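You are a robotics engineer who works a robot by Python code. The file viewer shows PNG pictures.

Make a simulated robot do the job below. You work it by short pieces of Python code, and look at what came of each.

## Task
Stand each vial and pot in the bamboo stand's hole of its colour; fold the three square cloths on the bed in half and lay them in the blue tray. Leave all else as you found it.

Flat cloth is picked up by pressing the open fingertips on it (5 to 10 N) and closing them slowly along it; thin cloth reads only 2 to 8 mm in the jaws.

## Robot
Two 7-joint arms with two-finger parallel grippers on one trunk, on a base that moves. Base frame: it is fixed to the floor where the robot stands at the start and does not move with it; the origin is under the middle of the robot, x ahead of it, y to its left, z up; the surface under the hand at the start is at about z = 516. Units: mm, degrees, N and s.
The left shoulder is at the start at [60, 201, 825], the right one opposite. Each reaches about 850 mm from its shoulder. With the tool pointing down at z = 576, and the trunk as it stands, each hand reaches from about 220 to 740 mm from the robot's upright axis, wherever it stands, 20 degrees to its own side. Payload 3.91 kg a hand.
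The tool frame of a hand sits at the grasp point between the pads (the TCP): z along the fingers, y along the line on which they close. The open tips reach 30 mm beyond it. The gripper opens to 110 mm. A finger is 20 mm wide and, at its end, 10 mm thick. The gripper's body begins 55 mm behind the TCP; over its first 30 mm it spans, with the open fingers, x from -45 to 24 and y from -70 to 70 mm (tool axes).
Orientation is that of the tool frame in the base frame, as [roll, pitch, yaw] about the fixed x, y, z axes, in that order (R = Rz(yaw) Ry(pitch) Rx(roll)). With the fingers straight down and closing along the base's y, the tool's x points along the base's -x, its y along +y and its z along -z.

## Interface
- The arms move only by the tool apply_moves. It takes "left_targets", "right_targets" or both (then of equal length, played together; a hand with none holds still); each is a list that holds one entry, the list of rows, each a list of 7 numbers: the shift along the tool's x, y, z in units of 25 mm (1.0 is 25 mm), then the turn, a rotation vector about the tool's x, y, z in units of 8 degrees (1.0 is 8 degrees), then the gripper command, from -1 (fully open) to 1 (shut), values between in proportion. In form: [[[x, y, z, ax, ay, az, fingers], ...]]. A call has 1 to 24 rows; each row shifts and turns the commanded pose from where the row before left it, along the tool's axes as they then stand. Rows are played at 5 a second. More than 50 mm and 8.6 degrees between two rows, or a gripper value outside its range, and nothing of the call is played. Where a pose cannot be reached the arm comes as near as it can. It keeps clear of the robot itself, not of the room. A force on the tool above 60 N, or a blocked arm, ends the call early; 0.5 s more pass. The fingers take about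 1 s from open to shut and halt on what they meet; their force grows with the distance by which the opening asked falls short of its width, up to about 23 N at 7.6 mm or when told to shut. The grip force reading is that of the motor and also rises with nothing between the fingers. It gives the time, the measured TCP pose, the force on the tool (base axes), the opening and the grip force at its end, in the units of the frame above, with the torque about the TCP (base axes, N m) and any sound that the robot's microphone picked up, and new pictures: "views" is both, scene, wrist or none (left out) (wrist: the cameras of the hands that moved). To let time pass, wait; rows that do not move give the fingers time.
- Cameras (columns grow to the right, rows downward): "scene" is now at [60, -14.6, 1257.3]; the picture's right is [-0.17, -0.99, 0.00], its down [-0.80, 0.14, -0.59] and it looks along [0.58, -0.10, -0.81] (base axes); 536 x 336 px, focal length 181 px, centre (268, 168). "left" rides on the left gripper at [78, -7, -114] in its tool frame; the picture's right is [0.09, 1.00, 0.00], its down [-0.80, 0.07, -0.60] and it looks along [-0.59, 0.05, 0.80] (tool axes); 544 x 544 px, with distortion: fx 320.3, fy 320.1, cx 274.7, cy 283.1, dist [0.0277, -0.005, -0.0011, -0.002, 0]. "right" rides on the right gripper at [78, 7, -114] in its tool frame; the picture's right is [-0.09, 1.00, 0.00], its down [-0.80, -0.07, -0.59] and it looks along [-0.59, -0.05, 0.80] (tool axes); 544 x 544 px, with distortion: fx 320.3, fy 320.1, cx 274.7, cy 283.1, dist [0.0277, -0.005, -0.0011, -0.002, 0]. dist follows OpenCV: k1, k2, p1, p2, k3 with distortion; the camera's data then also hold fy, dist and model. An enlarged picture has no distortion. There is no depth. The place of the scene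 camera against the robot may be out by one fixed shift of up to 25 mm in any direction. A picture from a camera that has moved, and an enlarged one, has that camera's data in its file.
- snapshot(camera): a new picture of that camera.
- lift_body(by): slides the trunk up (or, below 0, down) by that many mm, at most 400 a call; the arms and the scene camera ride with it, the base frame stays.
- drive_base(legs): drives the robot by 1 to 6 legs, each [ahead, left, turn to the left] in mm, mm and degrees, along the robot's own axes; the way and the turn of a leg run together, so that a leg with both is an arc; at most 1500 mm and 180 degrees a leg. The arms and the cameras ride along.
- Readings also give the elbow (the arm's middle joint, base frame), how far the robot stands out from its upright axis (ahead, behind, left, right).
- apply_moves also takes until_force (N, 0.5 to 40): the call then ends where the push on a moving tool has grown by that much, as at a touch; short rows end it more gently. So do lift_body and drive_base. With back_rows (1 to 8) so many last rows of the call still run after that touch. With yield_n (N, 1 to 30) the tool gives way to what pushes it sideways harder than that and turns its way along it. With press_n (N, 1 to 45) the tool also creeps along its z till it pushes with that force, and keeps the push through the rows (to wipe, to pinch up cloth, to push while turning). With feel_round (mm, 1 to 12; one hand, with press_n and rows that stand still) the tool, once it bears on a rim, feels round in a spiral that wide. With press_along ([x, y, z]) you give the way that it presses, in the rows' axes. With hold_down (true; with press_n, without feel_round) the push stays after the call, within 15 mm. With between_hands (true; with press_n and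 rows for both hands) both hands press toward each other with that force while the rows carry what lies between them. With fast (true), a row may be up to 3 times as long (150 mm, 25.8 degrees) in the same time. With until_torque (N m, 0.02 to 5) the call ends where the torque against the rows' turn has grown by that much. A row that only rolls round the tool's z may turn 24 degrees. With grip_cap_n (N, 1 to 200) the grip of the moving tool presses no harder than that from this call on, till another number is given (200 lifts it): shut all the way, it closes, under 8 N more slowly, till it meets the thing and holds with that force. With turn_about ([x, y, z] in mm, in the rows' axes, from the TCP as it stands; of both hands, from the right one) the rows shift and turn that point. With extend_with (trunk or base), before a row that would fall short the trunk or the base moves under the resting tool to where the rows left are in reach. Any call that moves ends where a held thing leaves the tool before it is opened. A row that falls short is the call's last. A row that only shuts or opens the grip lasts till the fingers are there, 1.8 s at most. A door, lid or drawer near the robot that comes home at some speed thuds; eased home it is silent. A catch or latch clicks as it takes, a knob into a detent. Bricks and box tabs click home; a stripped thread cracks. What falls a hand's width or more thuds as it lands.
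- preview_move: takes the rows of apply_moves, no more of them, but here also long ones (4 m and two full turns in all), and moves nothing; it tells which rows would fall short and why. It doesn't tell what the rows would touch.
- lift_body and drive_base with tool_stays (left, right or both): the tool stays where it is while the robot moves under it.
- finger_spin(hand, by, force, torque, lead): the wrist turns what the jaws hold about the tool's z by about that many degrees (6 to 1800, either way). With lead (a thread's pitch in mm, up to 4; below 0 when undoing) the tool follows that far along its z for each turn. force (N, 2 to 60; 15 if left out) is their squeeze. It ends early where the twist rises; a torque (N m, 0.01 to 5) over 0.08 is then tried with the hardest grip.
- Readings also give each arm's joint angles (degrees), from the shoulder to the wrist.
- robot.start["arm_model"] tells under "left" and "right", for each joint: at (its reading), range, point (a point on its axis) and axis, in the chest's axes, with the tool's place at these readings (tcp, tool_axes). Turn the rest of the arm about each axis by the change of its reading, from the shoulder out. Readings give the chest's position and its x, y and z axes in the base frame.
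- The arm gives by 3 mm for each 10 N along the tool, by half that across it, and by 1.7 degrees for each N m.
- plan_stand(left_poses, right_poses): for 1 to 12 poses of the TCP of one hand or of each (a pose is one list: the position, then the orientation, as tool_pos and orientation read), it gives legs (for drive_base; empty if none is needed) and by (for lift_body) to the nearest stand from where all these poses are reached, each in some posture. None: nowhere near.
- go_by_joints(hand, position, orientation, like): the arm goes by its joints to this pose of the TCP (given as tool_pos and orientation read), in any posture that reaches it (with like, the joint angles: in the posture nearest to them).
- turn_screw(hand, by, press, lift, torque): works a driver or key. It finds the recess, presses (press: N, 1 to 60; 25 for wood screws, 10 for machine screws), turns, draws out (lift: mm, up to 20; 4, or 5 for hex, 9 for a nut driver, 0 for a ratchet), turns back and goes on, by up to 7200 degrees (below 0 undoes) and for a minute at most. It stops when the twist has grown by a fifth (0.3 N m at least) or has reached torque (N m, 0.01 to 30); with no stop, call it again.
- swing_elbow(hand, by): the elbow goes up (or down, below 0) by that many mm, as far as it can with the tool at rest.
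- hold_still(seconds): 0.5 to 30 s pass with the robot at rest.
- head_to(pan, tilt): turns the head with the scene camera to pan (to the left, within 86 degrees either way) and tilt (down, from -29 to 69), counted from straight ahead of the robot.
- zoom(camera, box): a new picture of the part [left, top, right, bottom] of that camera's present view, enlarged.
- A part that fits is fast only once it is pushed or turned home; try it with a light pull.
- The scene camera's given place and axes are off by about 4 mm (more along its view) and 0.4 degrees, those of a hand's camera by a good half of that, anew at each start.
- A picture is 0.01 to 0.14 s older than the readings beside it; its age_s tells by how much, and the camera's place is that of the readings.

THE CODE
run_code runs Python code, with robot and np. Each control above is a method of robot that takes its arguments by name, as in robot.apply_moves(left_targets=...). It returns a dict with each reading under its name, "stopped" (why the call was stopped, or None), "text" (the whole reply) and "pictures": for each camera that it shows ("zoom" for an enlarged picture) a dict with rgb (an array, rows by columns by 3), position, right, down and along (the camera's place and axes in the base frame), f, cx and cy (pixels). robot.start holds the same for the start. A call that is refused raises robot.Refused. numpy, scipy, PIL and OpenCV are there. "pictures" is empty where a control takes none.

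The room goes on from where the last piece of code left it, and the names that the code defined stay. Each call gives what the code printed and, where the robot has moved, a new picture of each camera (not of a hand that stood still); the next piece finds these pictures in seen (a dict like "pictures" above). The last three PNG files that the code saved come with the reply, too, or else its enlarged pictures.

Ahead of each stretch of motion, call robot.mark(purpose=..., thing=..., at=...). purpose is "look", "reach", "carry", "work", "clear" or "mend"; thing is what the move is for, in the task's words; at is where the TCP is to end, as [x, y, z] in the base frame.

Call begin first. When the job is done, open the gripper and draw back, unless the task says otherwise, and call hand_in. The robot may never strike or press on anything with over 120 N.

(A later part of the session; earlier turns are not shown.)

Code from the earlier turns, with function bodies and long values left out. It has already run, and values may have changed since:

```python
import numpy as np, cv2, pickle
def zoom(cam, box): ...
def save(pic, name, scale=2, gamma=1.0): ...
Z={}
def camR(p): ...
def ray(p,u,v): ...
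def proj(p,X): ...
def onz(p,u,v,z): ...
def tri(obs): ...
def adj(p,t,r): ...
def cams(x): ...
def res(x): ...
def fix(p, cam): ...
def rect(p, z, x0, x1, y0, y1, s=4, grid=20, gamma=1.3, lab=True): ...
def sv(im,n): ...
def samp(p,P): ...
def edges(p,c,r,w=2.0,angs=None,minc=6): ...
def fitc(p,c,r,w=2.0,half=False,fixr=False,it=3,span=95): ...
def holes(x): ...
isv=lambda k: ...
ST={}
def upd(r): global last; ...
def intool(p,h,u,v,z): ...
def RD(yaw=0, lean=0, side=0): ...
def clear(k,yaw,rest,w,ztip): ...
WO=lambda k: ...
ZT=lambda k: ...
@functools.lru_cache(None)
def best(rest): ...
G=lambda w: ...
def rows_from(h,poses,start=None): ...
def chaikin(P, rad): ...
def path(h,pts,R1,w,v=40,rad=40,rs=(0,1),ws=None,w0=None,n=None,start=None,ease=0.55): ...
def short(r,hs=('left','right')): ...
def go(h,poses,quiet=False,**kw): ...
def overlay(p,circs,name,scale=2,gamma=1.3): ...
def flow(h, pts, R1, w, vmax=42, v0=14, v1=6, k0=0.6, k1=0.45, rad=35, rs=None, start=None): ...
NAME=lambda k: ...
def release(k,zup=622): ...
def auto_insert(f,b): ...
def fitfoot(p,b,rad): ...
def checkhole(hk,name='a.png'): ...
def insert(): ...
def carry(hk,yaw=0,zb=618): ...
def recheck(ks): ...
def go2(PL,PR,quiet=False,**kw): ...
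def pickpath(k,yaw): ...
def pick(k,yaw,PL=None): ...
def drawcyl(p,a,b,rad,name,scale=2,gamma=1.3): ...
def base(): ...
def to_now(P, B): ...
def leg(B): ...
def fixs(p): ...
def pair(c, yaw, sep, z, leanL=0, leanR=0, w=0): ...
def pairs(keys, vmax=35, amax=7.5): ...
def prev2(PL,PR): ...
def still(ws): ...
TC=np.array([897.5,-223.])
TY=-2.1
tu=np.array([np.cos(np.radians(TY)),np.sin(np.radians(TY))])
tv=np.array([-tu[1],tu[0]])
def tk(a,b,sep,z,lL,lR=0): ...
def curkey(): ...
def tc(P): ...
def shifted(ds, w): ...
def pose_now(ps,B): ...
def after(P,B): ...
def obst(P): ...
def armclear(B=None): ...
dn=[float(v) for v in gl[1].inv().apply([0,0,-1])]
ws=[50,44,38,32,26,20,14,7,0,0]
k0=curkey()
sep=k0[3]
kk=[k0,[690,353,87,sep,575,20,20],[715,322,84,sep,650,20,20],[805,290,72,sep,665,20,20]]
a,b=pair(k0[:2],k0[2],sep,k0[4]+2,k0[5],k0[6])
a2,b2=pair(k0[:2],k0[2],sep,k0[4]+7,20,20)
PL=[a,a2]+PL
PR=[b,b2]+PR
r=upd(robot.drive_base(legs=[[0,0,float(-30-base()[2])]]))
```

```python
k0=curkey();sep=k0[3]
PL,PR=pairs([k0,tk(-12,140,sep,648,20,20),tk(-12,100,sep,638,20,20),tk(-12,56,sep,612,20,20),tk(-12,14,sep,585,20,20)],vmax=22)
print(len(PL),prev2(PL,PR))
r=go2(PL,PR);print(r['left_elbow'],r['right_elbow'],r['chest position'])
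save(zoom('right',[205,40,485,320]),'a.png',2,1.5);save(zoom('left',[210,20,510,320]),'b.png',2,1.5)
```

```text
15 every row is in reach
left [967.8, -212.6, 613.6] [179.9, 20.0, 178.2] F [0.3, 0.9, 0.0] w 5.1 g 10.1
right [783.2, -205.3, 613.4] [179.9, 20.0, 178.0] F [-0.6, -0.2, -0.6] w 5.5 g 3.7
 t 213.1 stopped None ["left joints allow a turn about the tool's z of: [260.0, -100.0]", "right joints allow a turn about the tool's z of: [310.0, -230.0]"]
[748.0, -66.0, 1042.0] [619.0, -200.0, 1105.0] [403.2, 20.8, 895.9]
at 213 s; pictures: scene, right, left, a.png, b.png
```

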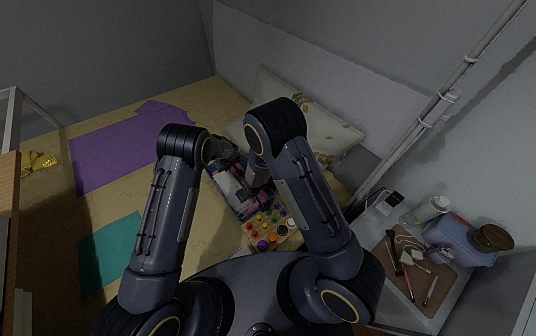

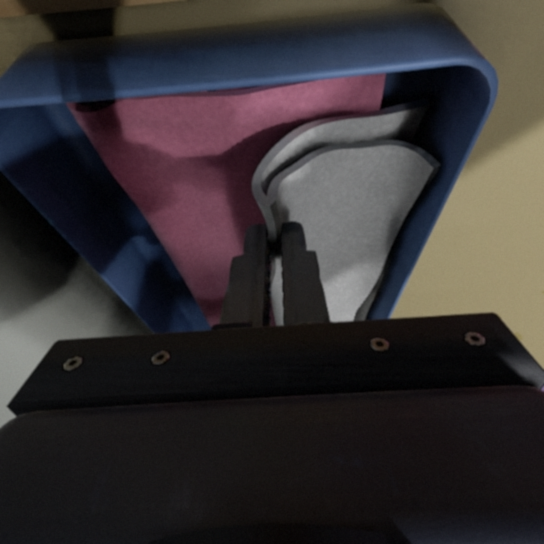

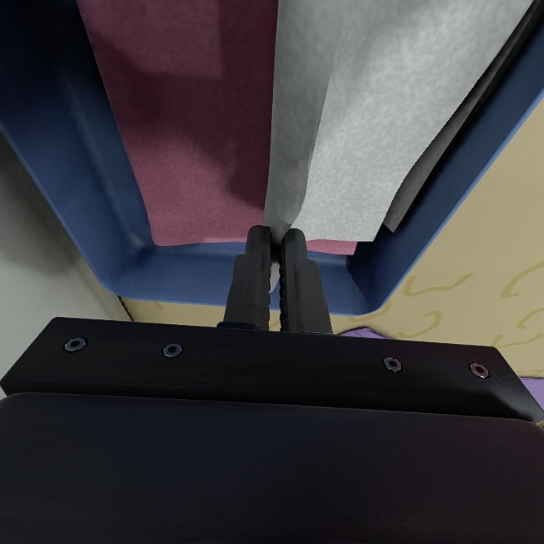

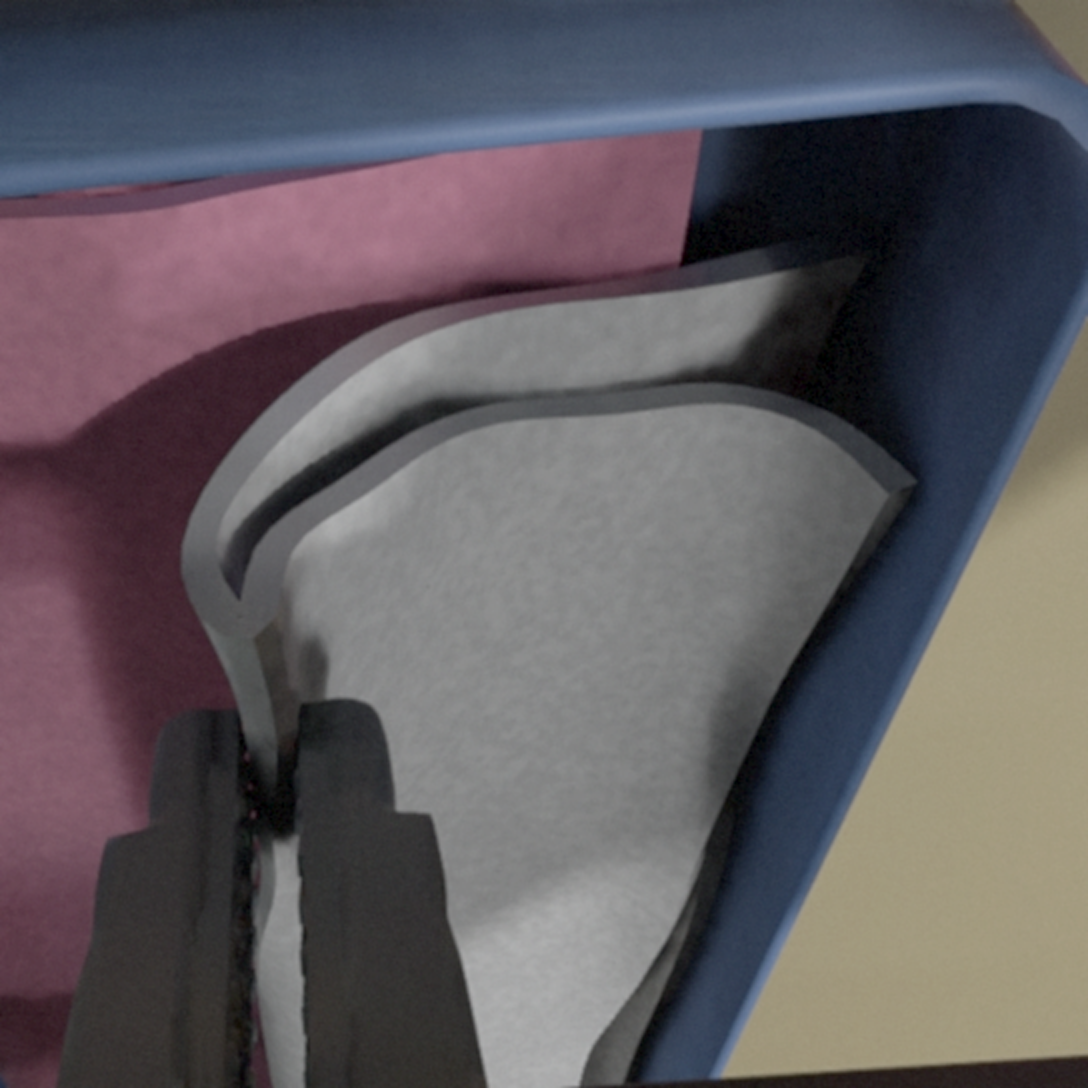

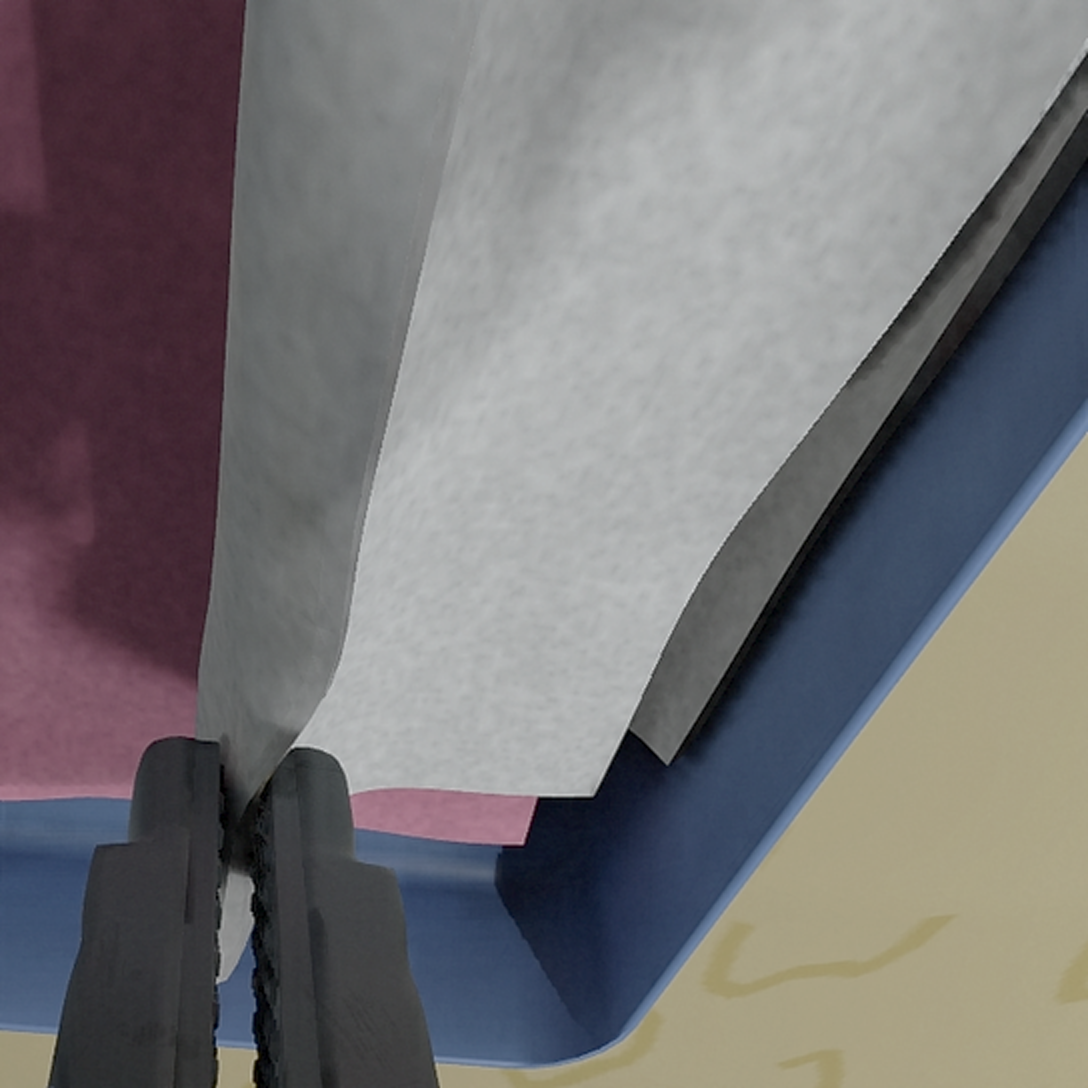

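```python
k0=curkey();sep=k0[3]
PL,PR=pairs([k0,tk(-12,-25,sep,562,20,20),tk(-12,-46,sep,541,20,20)],vmax=15)
print(len(PL),prev2(PL,PR))
r=go2(PL,PR);print(np.round(curkey(),1))
save(zoom('right',[205,40,535,340]),'a.png',2,1.5);save(zoom('left',[210,20,530,340]),'b.png',2,1.5)
```

```text
6 every row is in reach
left [965.6, -271.1, 569.2] [179.8, 19.9, 177.7] F [-0.2, 1.2, 1.4] w 5.1 g 11.0
right [780.9, -264.3, 569.2] [179.9, 20.0, 177.5] F [-0.2, 0.3, 0.3] w 5.5 g 3.2
 t 214.8 stopped None ["left joints allow a turn about the tool's z of: [260.0, -140.0]", "right joints allow a turn about the tool's z of: [320.0, -140.0]"]
[ 883.5 -268.1   -2.1  184.8  541.    19.9   20. ]
at 215 s; pictures: scene, right, left, a.png, b.png
```

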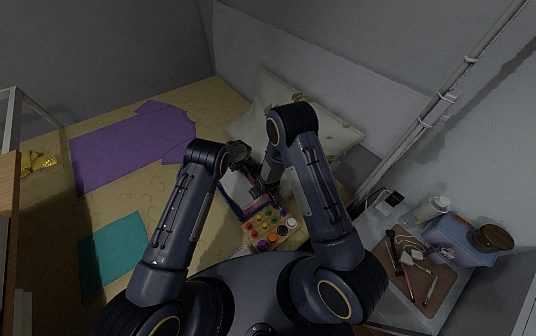

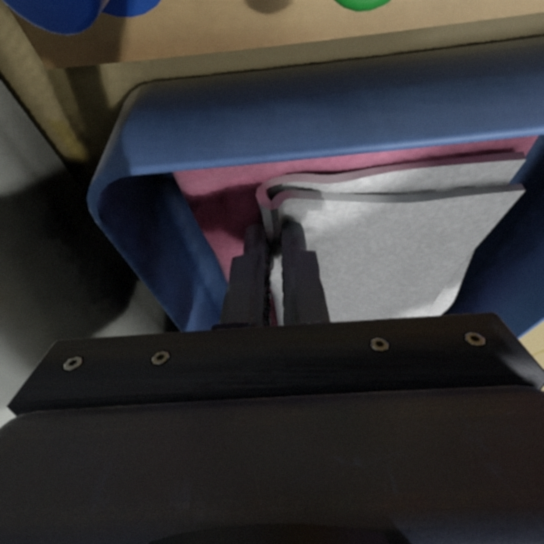

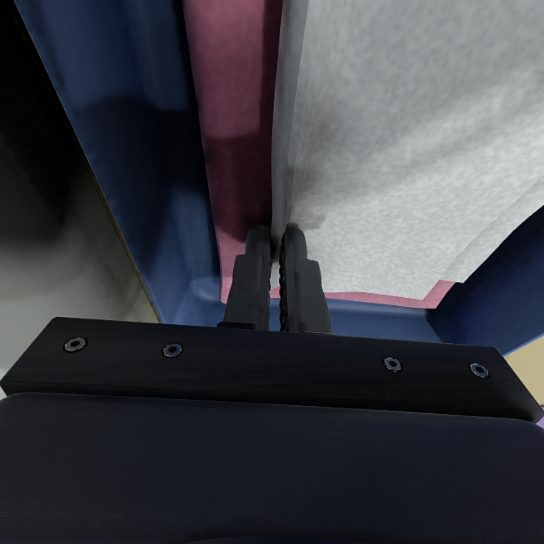

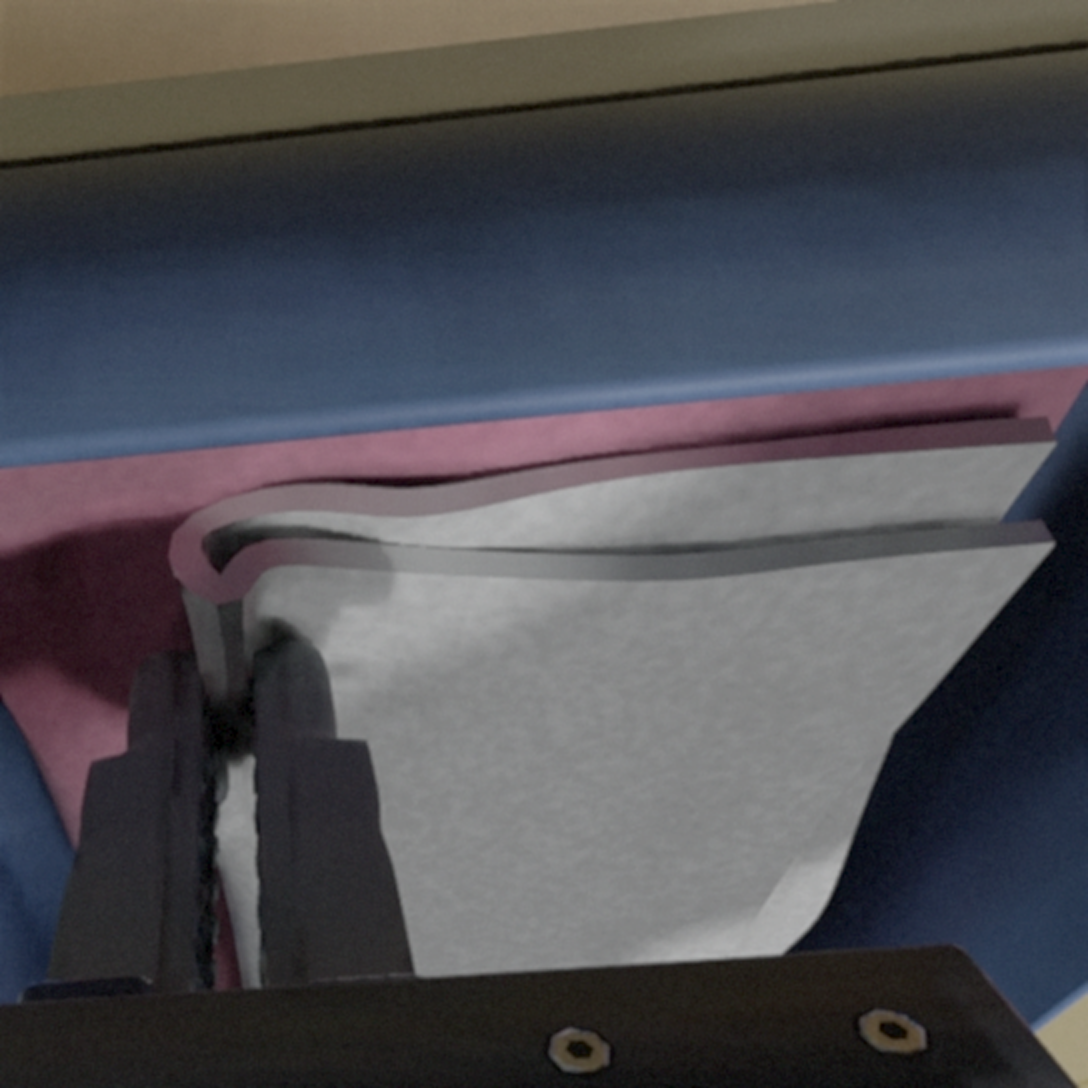

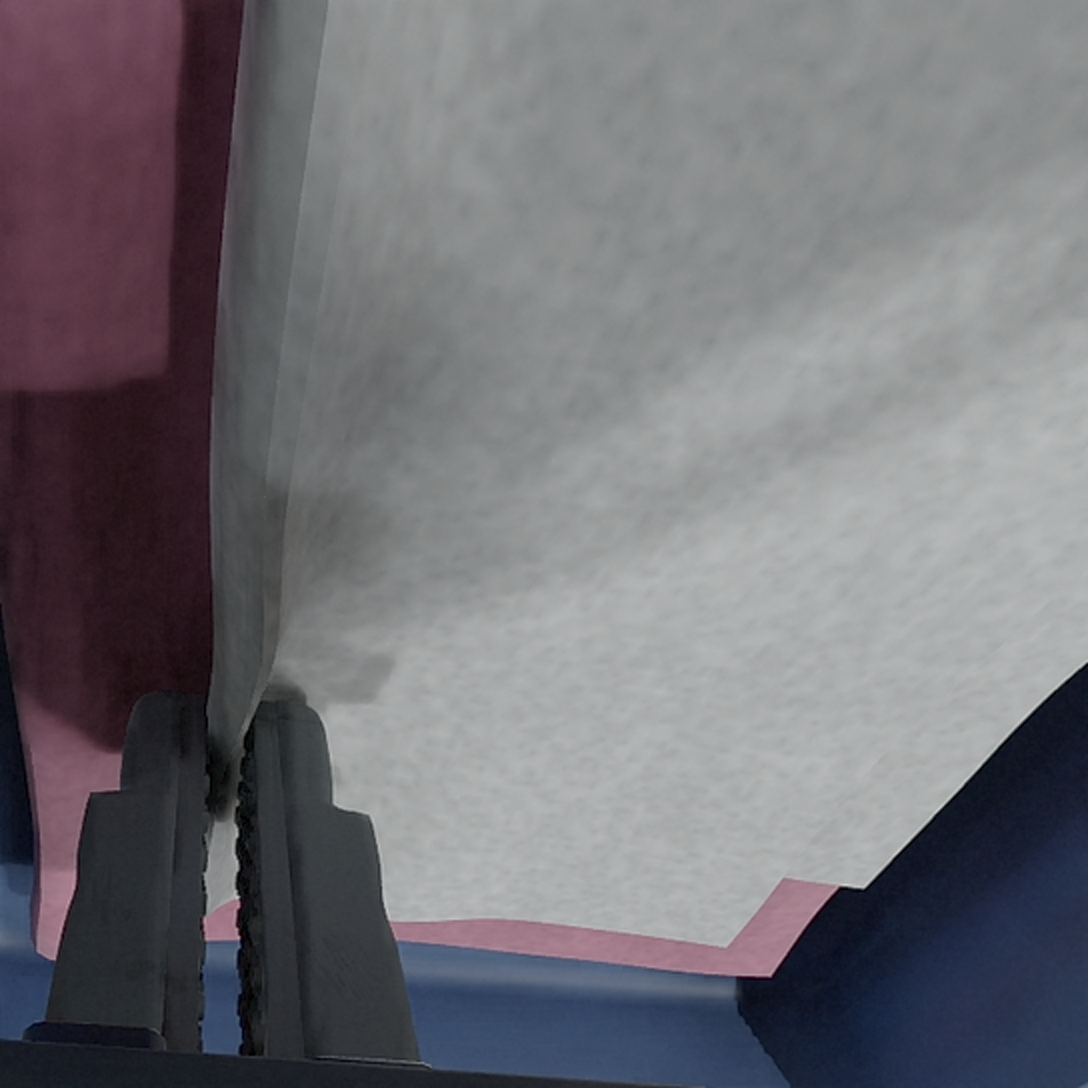

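```python
print('near bottom/top',tc(onz(seen['right'],524,159,532)),tc(onz(seen['right'],524,190,536)),'far bottom/top',tc(onz(seen['left'],464,282,532)),tc(onz(seen['left'],423,298,536)))
PL,PR=shifted([(0,2),(-3,3),(-7,4),(-11,8),(-14,18),(-12,38),(-6,62),(2,82),(8,92)],[20]*9)
robot.mark(purpose='clear',thing='white cloth',at=list(map(float,PR[-1][0])))
print(prev2(PL,PR))
r=go2(PL,PR)
Z['wR']=zoom('right',[185,40,485,340]);Z['wL']=zoom('left',[190,20,510,340])
save(Z['wR'],'a.png',2,1.5);save(Z['wL'],'b.png',2,1.5)
```

```text
near bottom/top [-130.5   65. ] [-116.3   70.9] far bottom/top [118.9  79.5] [134.7  59.4]
every row is in reach
left [965.9, -262.8, 660.9] [-179.9, 20.2, 177.8] F [0.4, 0.5, 0.2] w 19.9 g 0.0
right [781.7, -257.0, 661.0] [179.8, 19.9, 177.5] F [-0.7, -0.2, -0.8] w 19.5 g 0.0
 t 217.1 stopped None ["left joints allow a turn about the tool's z of: [260.0, -140.0]", "right joints allow a turn about the tool's z of: [250.0, -230.0]"]
at 217 s; pictures: scene, right, left, a.png, b.png
```

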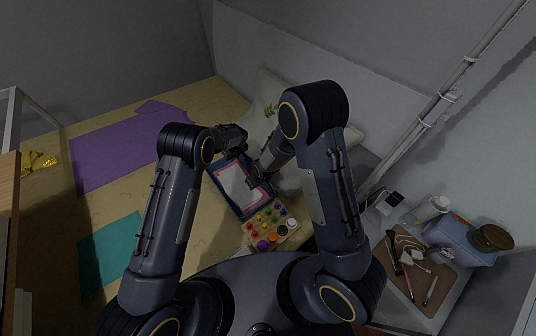

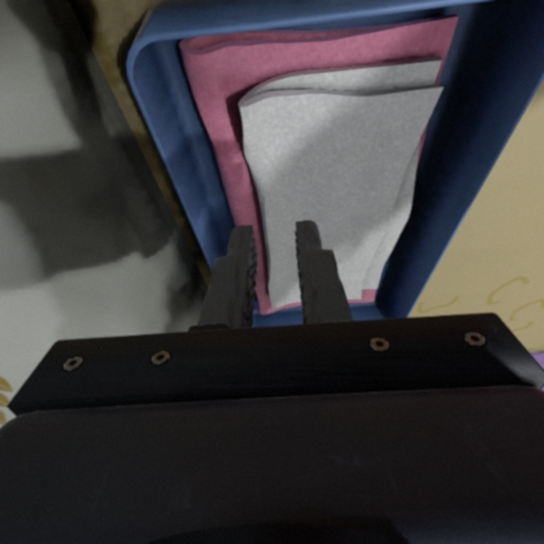

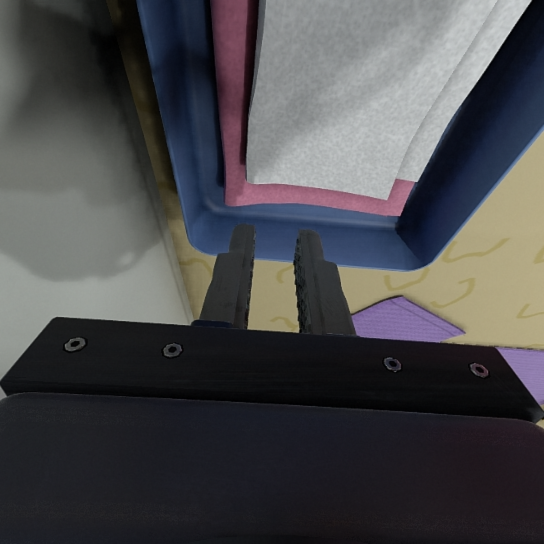

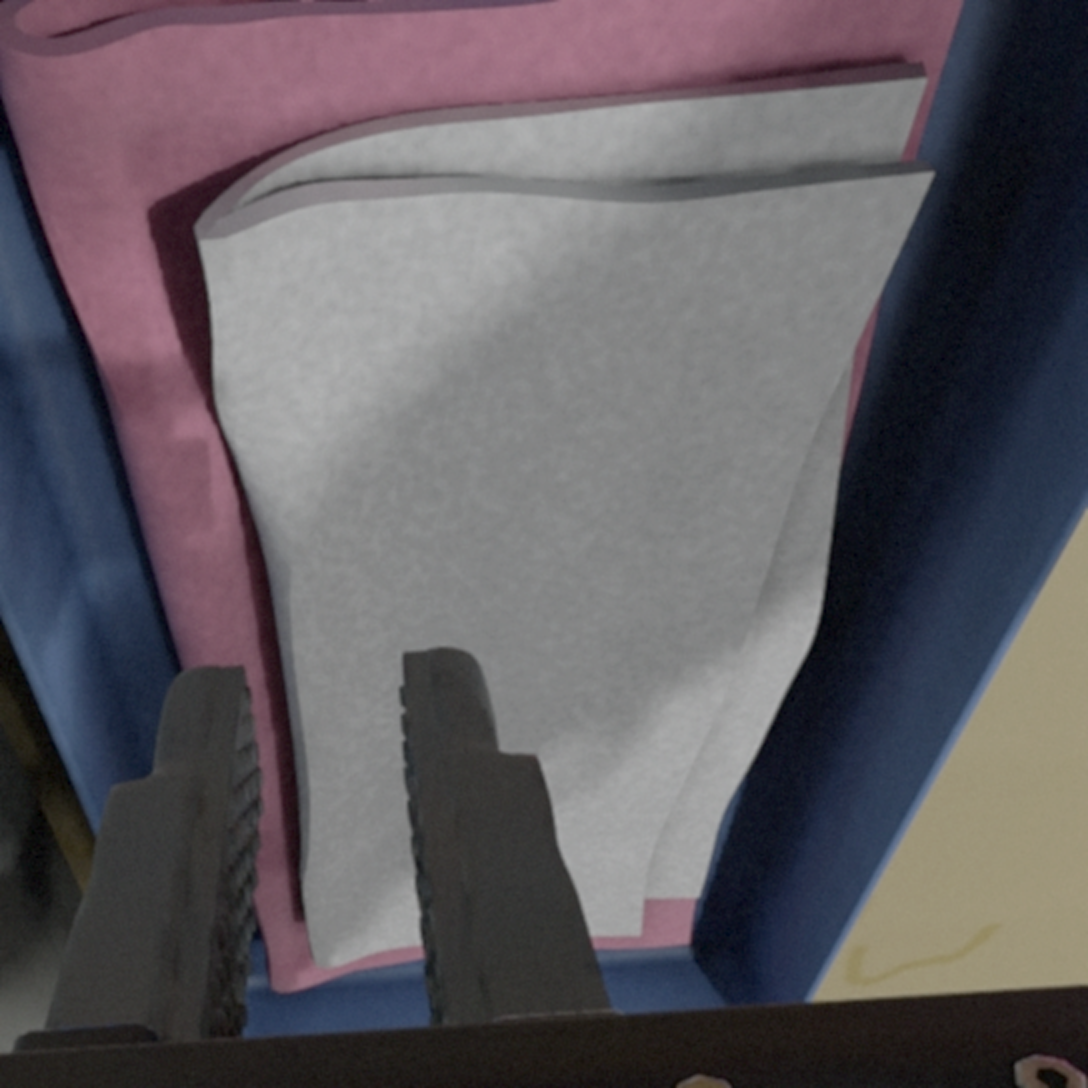

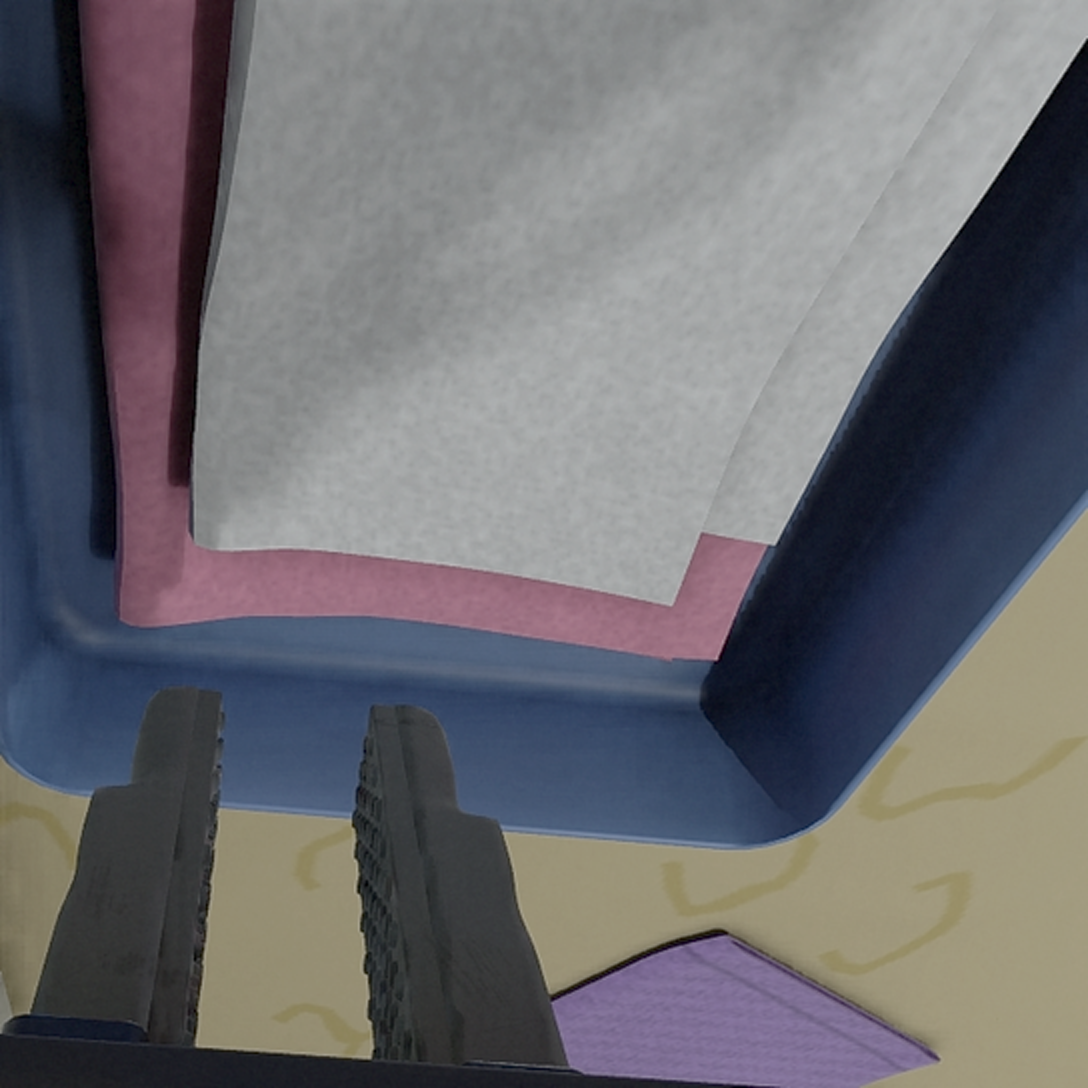

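```python
def tw(a,b,z): c=TC+a*tu+b*tv;return np.array([c[0],c[1],z])
print('far top/bottom',tc(onz(seen['left'],388,199,537)),tc(onz(seen['left'],418,182,533)),'near top/bottom',tc(onz(seen['right'],443,87,537)),tc(onz(seen['right'],441,62,533)))
Rl=RD(TY,15);tip=tw(116,33,546);g=tip-Rl.apply([0,0,30])
robot.mark(purpose='work',thing='white cloth',at=list(map(float,g)))
PL=flow('left',[g+[0,0,45],g],Rl,20,v0=16,v1=6,rad=30,rs=(0,25))
print(robot.preview_move(left_targets=[rows_from('left',PL)])['text'])
r=go('left',PL)
dn=[float(v) for v in Rl.inv().apply([0,0,-1])]
r=upd(robot.apply_moves(left_targets=still([20]*6),press_n=4,press_along=dn));short(r,('left',))
save(zoom('left',[150,100,450,400]),'a.png',2,1.5)
```

```text
far top/bottom [130.9  56.9] [115.3  75.4] near top/bottom [-118.8   69.4] [-131.    65.2]
every row is in reach
left [1007.0, -193.4, 575.2] [-180.0, 14.8, 177.8] F [0.5, 0.6, 0.2] w 19.9 g 0.1
 t 219.3 stopped None ["left joints allow a turn about the tool's z of: [250.0, -160.0]"]
left [1007.5, -193.5, 566.7] [-179.9, 14.8, 177.8] F [-0.1, 0.4, 1.4] w 19.9 g 0.0
 t 220.9 stopped None ["left joints allow a turn about the tool's z of: [250.0, -160.0]"]
at 221 s; pictures: scene, left, a.png
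```

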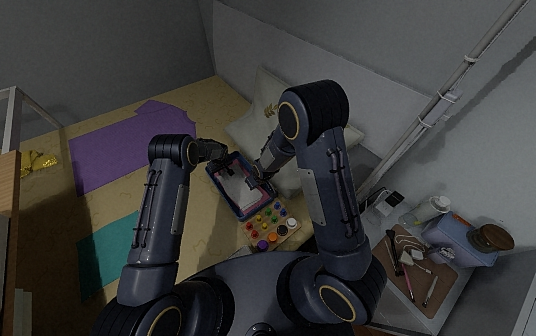

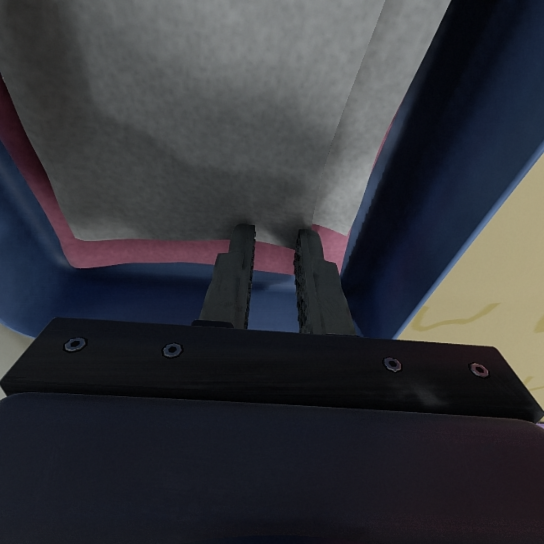

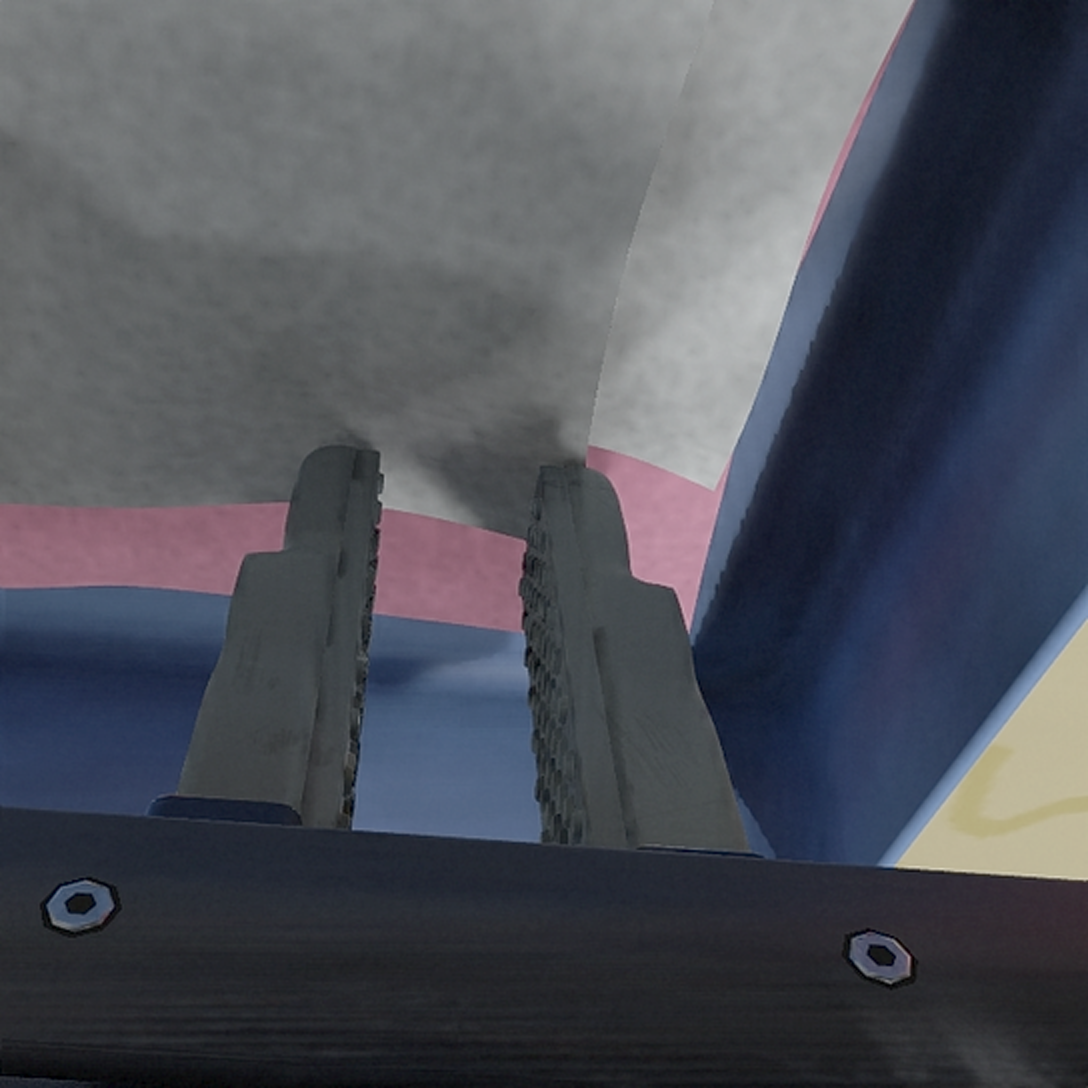

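```python
d=ST['left']['R'].inv().apply(np.r_[-10*tu+17*tv,0])/25/6
rows=[[0,0,0,0,0,0,G(20)]]*2+[[*map(float,d),0,0,0,G(20)]]*6
r=upd(robot.apply_moves(left_targets=[rows],press_n=3,press_along=dn));short(r,('left',))
save(zoom('left',[130,0,490,360]),'a.png',2,1.5);save(zoom('right',[185,40,485,340]),'b.png',2,1.5)
```

```text
left [997.6, -177.0, 564.8] [-179.9, 14.9, 177.8] F [0.6, -0.4, 2.2] w 19.9 g 0.1
 t 222.9 stopped None ["left joints allow a turn about the tool's z of: [250.0, -160.0]"]
at 223 s; pictures: scene, left, a.png, b.png
```

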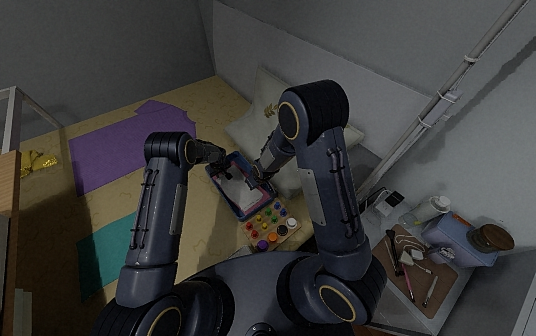

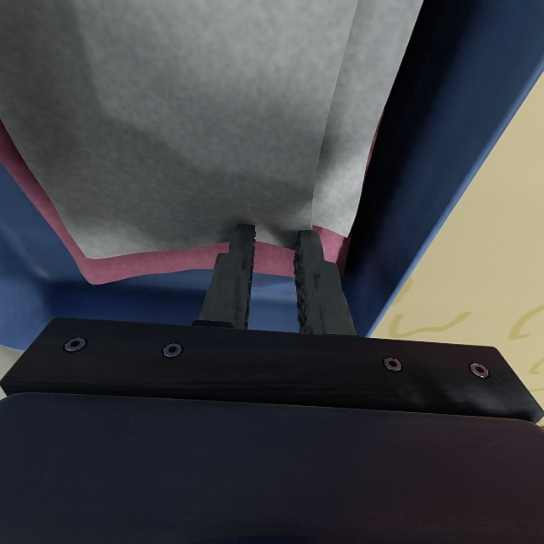

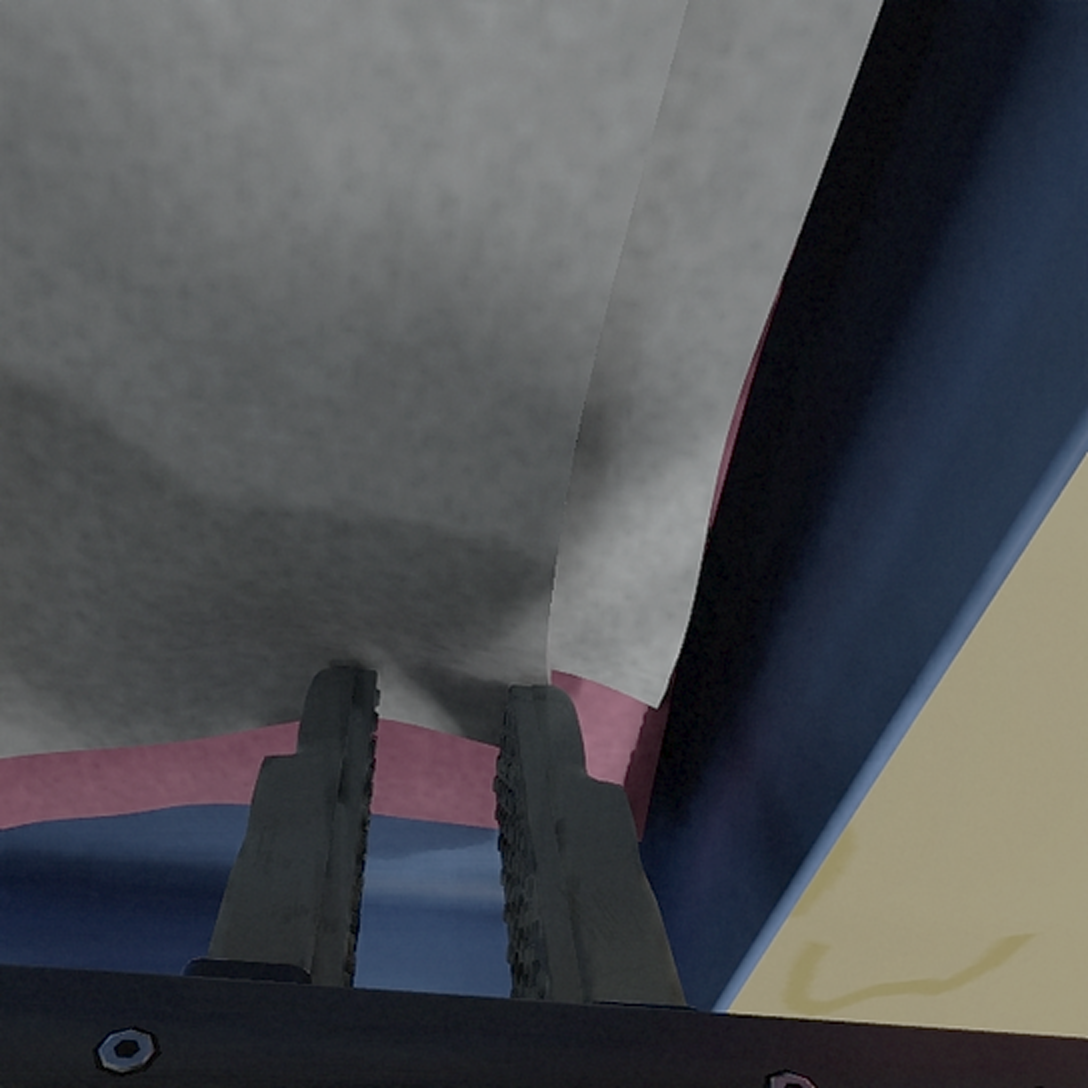

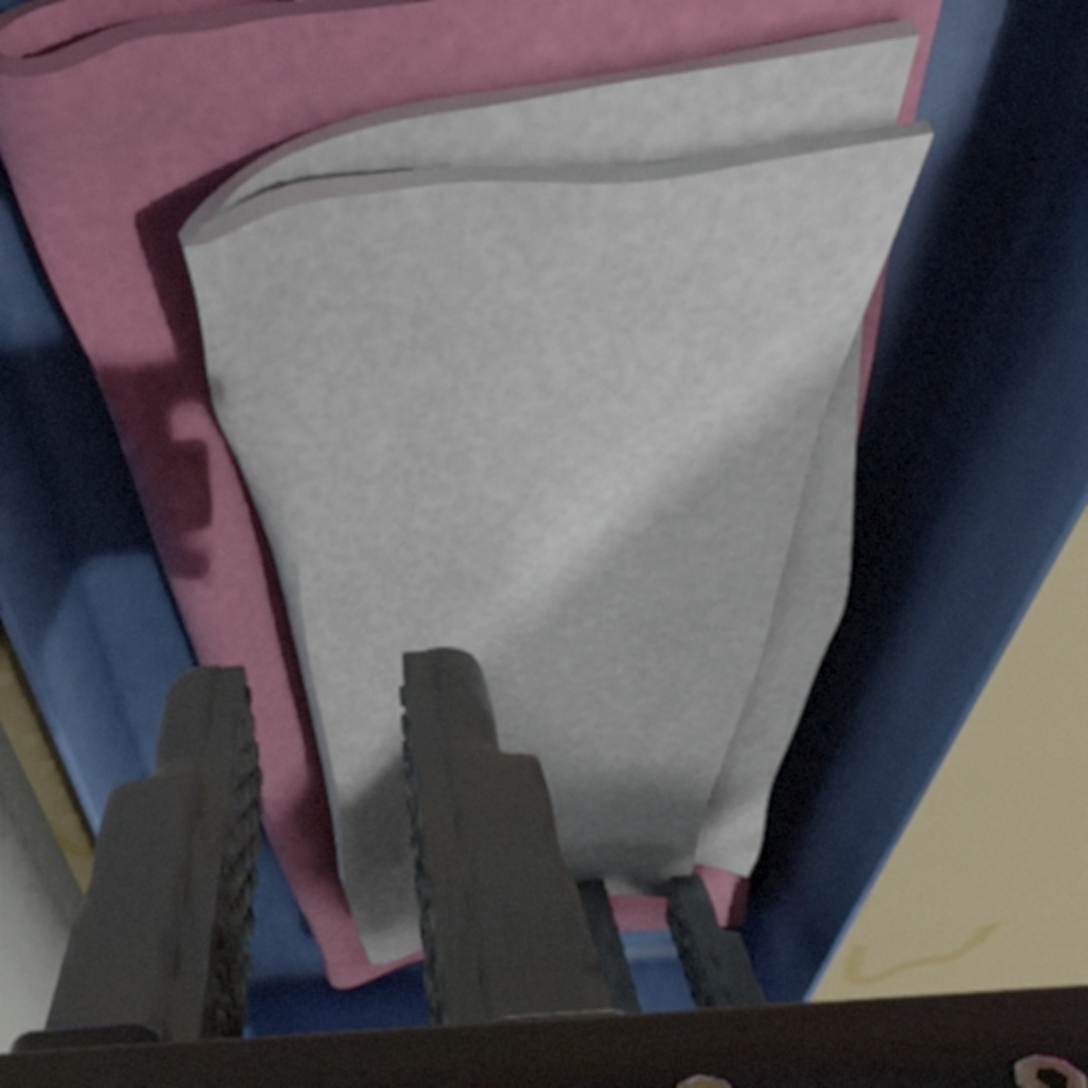

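```python
robot.mark(purpose='mend',thing='white cloth',at=list(map(float,ST['left']['p']+np.r_[10*tu-17*tv,0])))
rows=[[*map(float,-d),0,0,0,G(20)]]*6
r=upd(robot.apply_moves(left_targets=[rows],press_n=3,press_along=dn));short(r,('left',))
p=ST['left']['p']
robot.mark(purpose='clear',thing='white cloth',at=[p[0],p[1],650])
r=go('left',flow('left',[p+[0,0,40],p+[-5,5,85]],ST['left']['R'],20,v0=8,v1=14))
Z['wR']=zoom('right',[165,0,485,320]);Z['wL']=zoom('left',[110,0,450,340])
save(Z['wR'],'a.png',2,1.5);save(Z['wL'],'b.png',2,1.5)
```

```text
left [1006.8, -193.3, 564.1] [-180.0, 14.8, 177.8] F [-0.3, 1.4, 2.9] w 19.9 g 0.1
 t 224.6 stopped None ["left joints allow a turn about the tool's z of: [250.0, -160.0]"]
left [1001.5, -188.8, 648.6] [-180.0, 14.8, 177.8] F [0.3, 0.5, 0.1] w 19.9 g 0.0
 t 226.4 stopped None ["left joints allow a turn about the tool's z of: [250.0, -160.0]"]
at 226 s; pictures: scene, left, a.png, b.png
```

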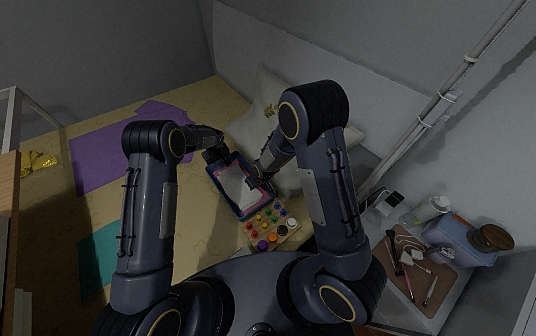

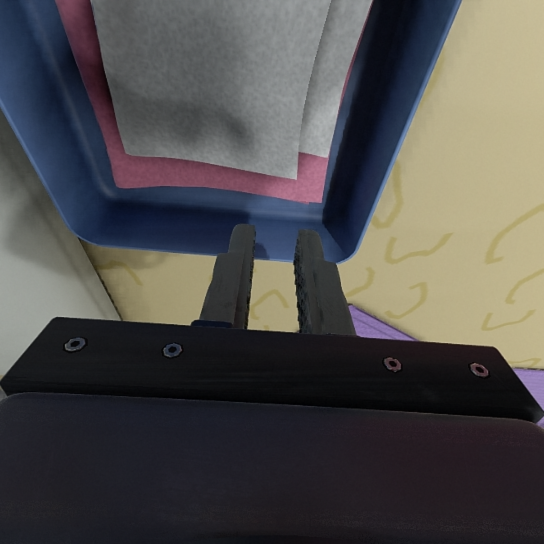

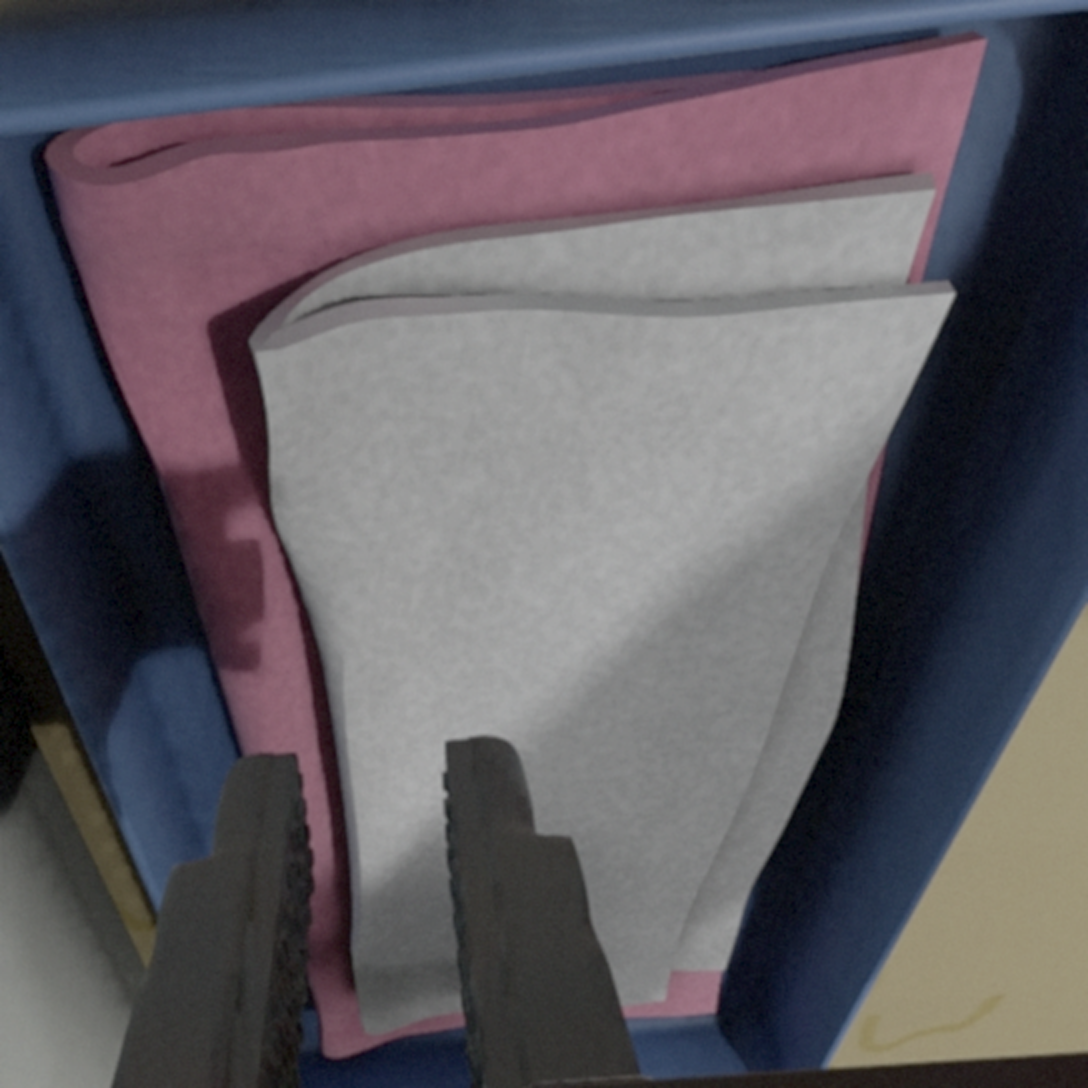

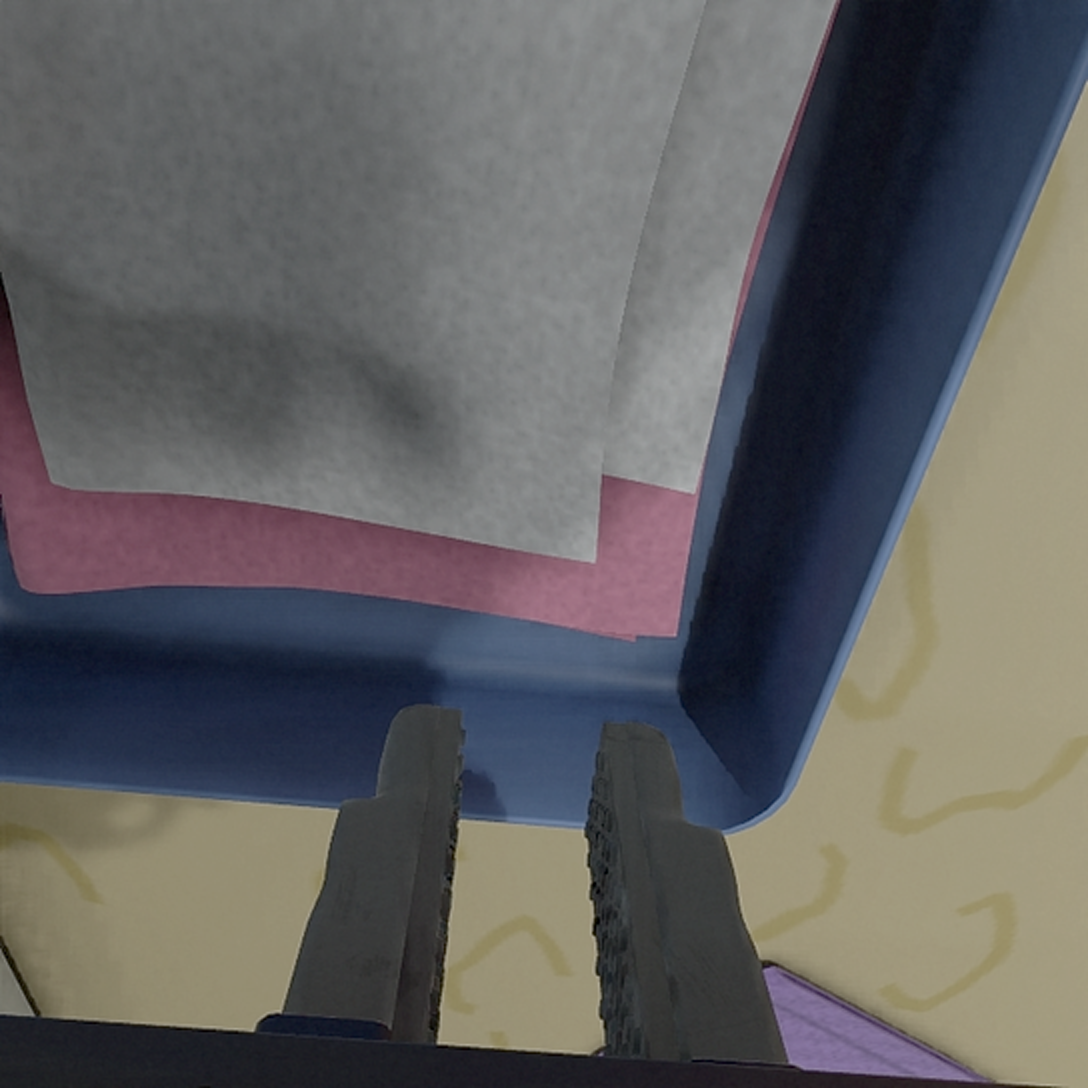

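```python
print('far top/bottom',tc(onz(Z['wL'],597/2,562/2,537)),tc(onz(Z['wL'],696/2,493/2,533)))
W=np.array([base()[0],base()[1],11.0]);armclear(W)
robot.mark(purpose='reach',thing='teal cloth',at=[968,250,551])
r=upd(robot.drive_base(legs=[[0,0,float(W[2]-base()[2])]]));short(r);print(r['robot x, y, heading']);armclear()
gl,gr=pair((973,350),86.8,186,562,20,20,50)
PL=flow('left',[gl[0]+[0,-45,25],gl[0]],gl[1],50,v0=14,v1=8,vmax=30,rs=(0,20))
PR=path('right',[gr[0]+[-10,-45,30],gr[0]],gr[1],50,n=len(PL),ease=0.5,rs=(0,0.8))
print(len(PL),prev2(PL,PR))
```

```text
far top/bottom [129.2  53.9] [113.1  73.1]
elbow [ 718.4  237.9 1056. ] wrist [952.6 221.6 846.8] axis distances: upper 242 fore 226 hand 218
left [994.3, 253.0, 648.5] [-179.9, 14.8, -141.6] F [-0.2, 0.7, 0.2] w 19.9 g 0.0
right [871.1, 58.4, 661.3] [179.9, 19.9, -141.9] F [-0.5, -0.5, -0.7] w 19.5 g 0.1
 t 228.5 stopped None []
[402.8, 19.0, 11.0]
elbow [ 719.  237. 1056.] wrist [953.  220.8 846.7] axis distances: upper 244 fore 227 hand 219
10 every row is in reach
at 228 s; pictures: scene, right, left
```

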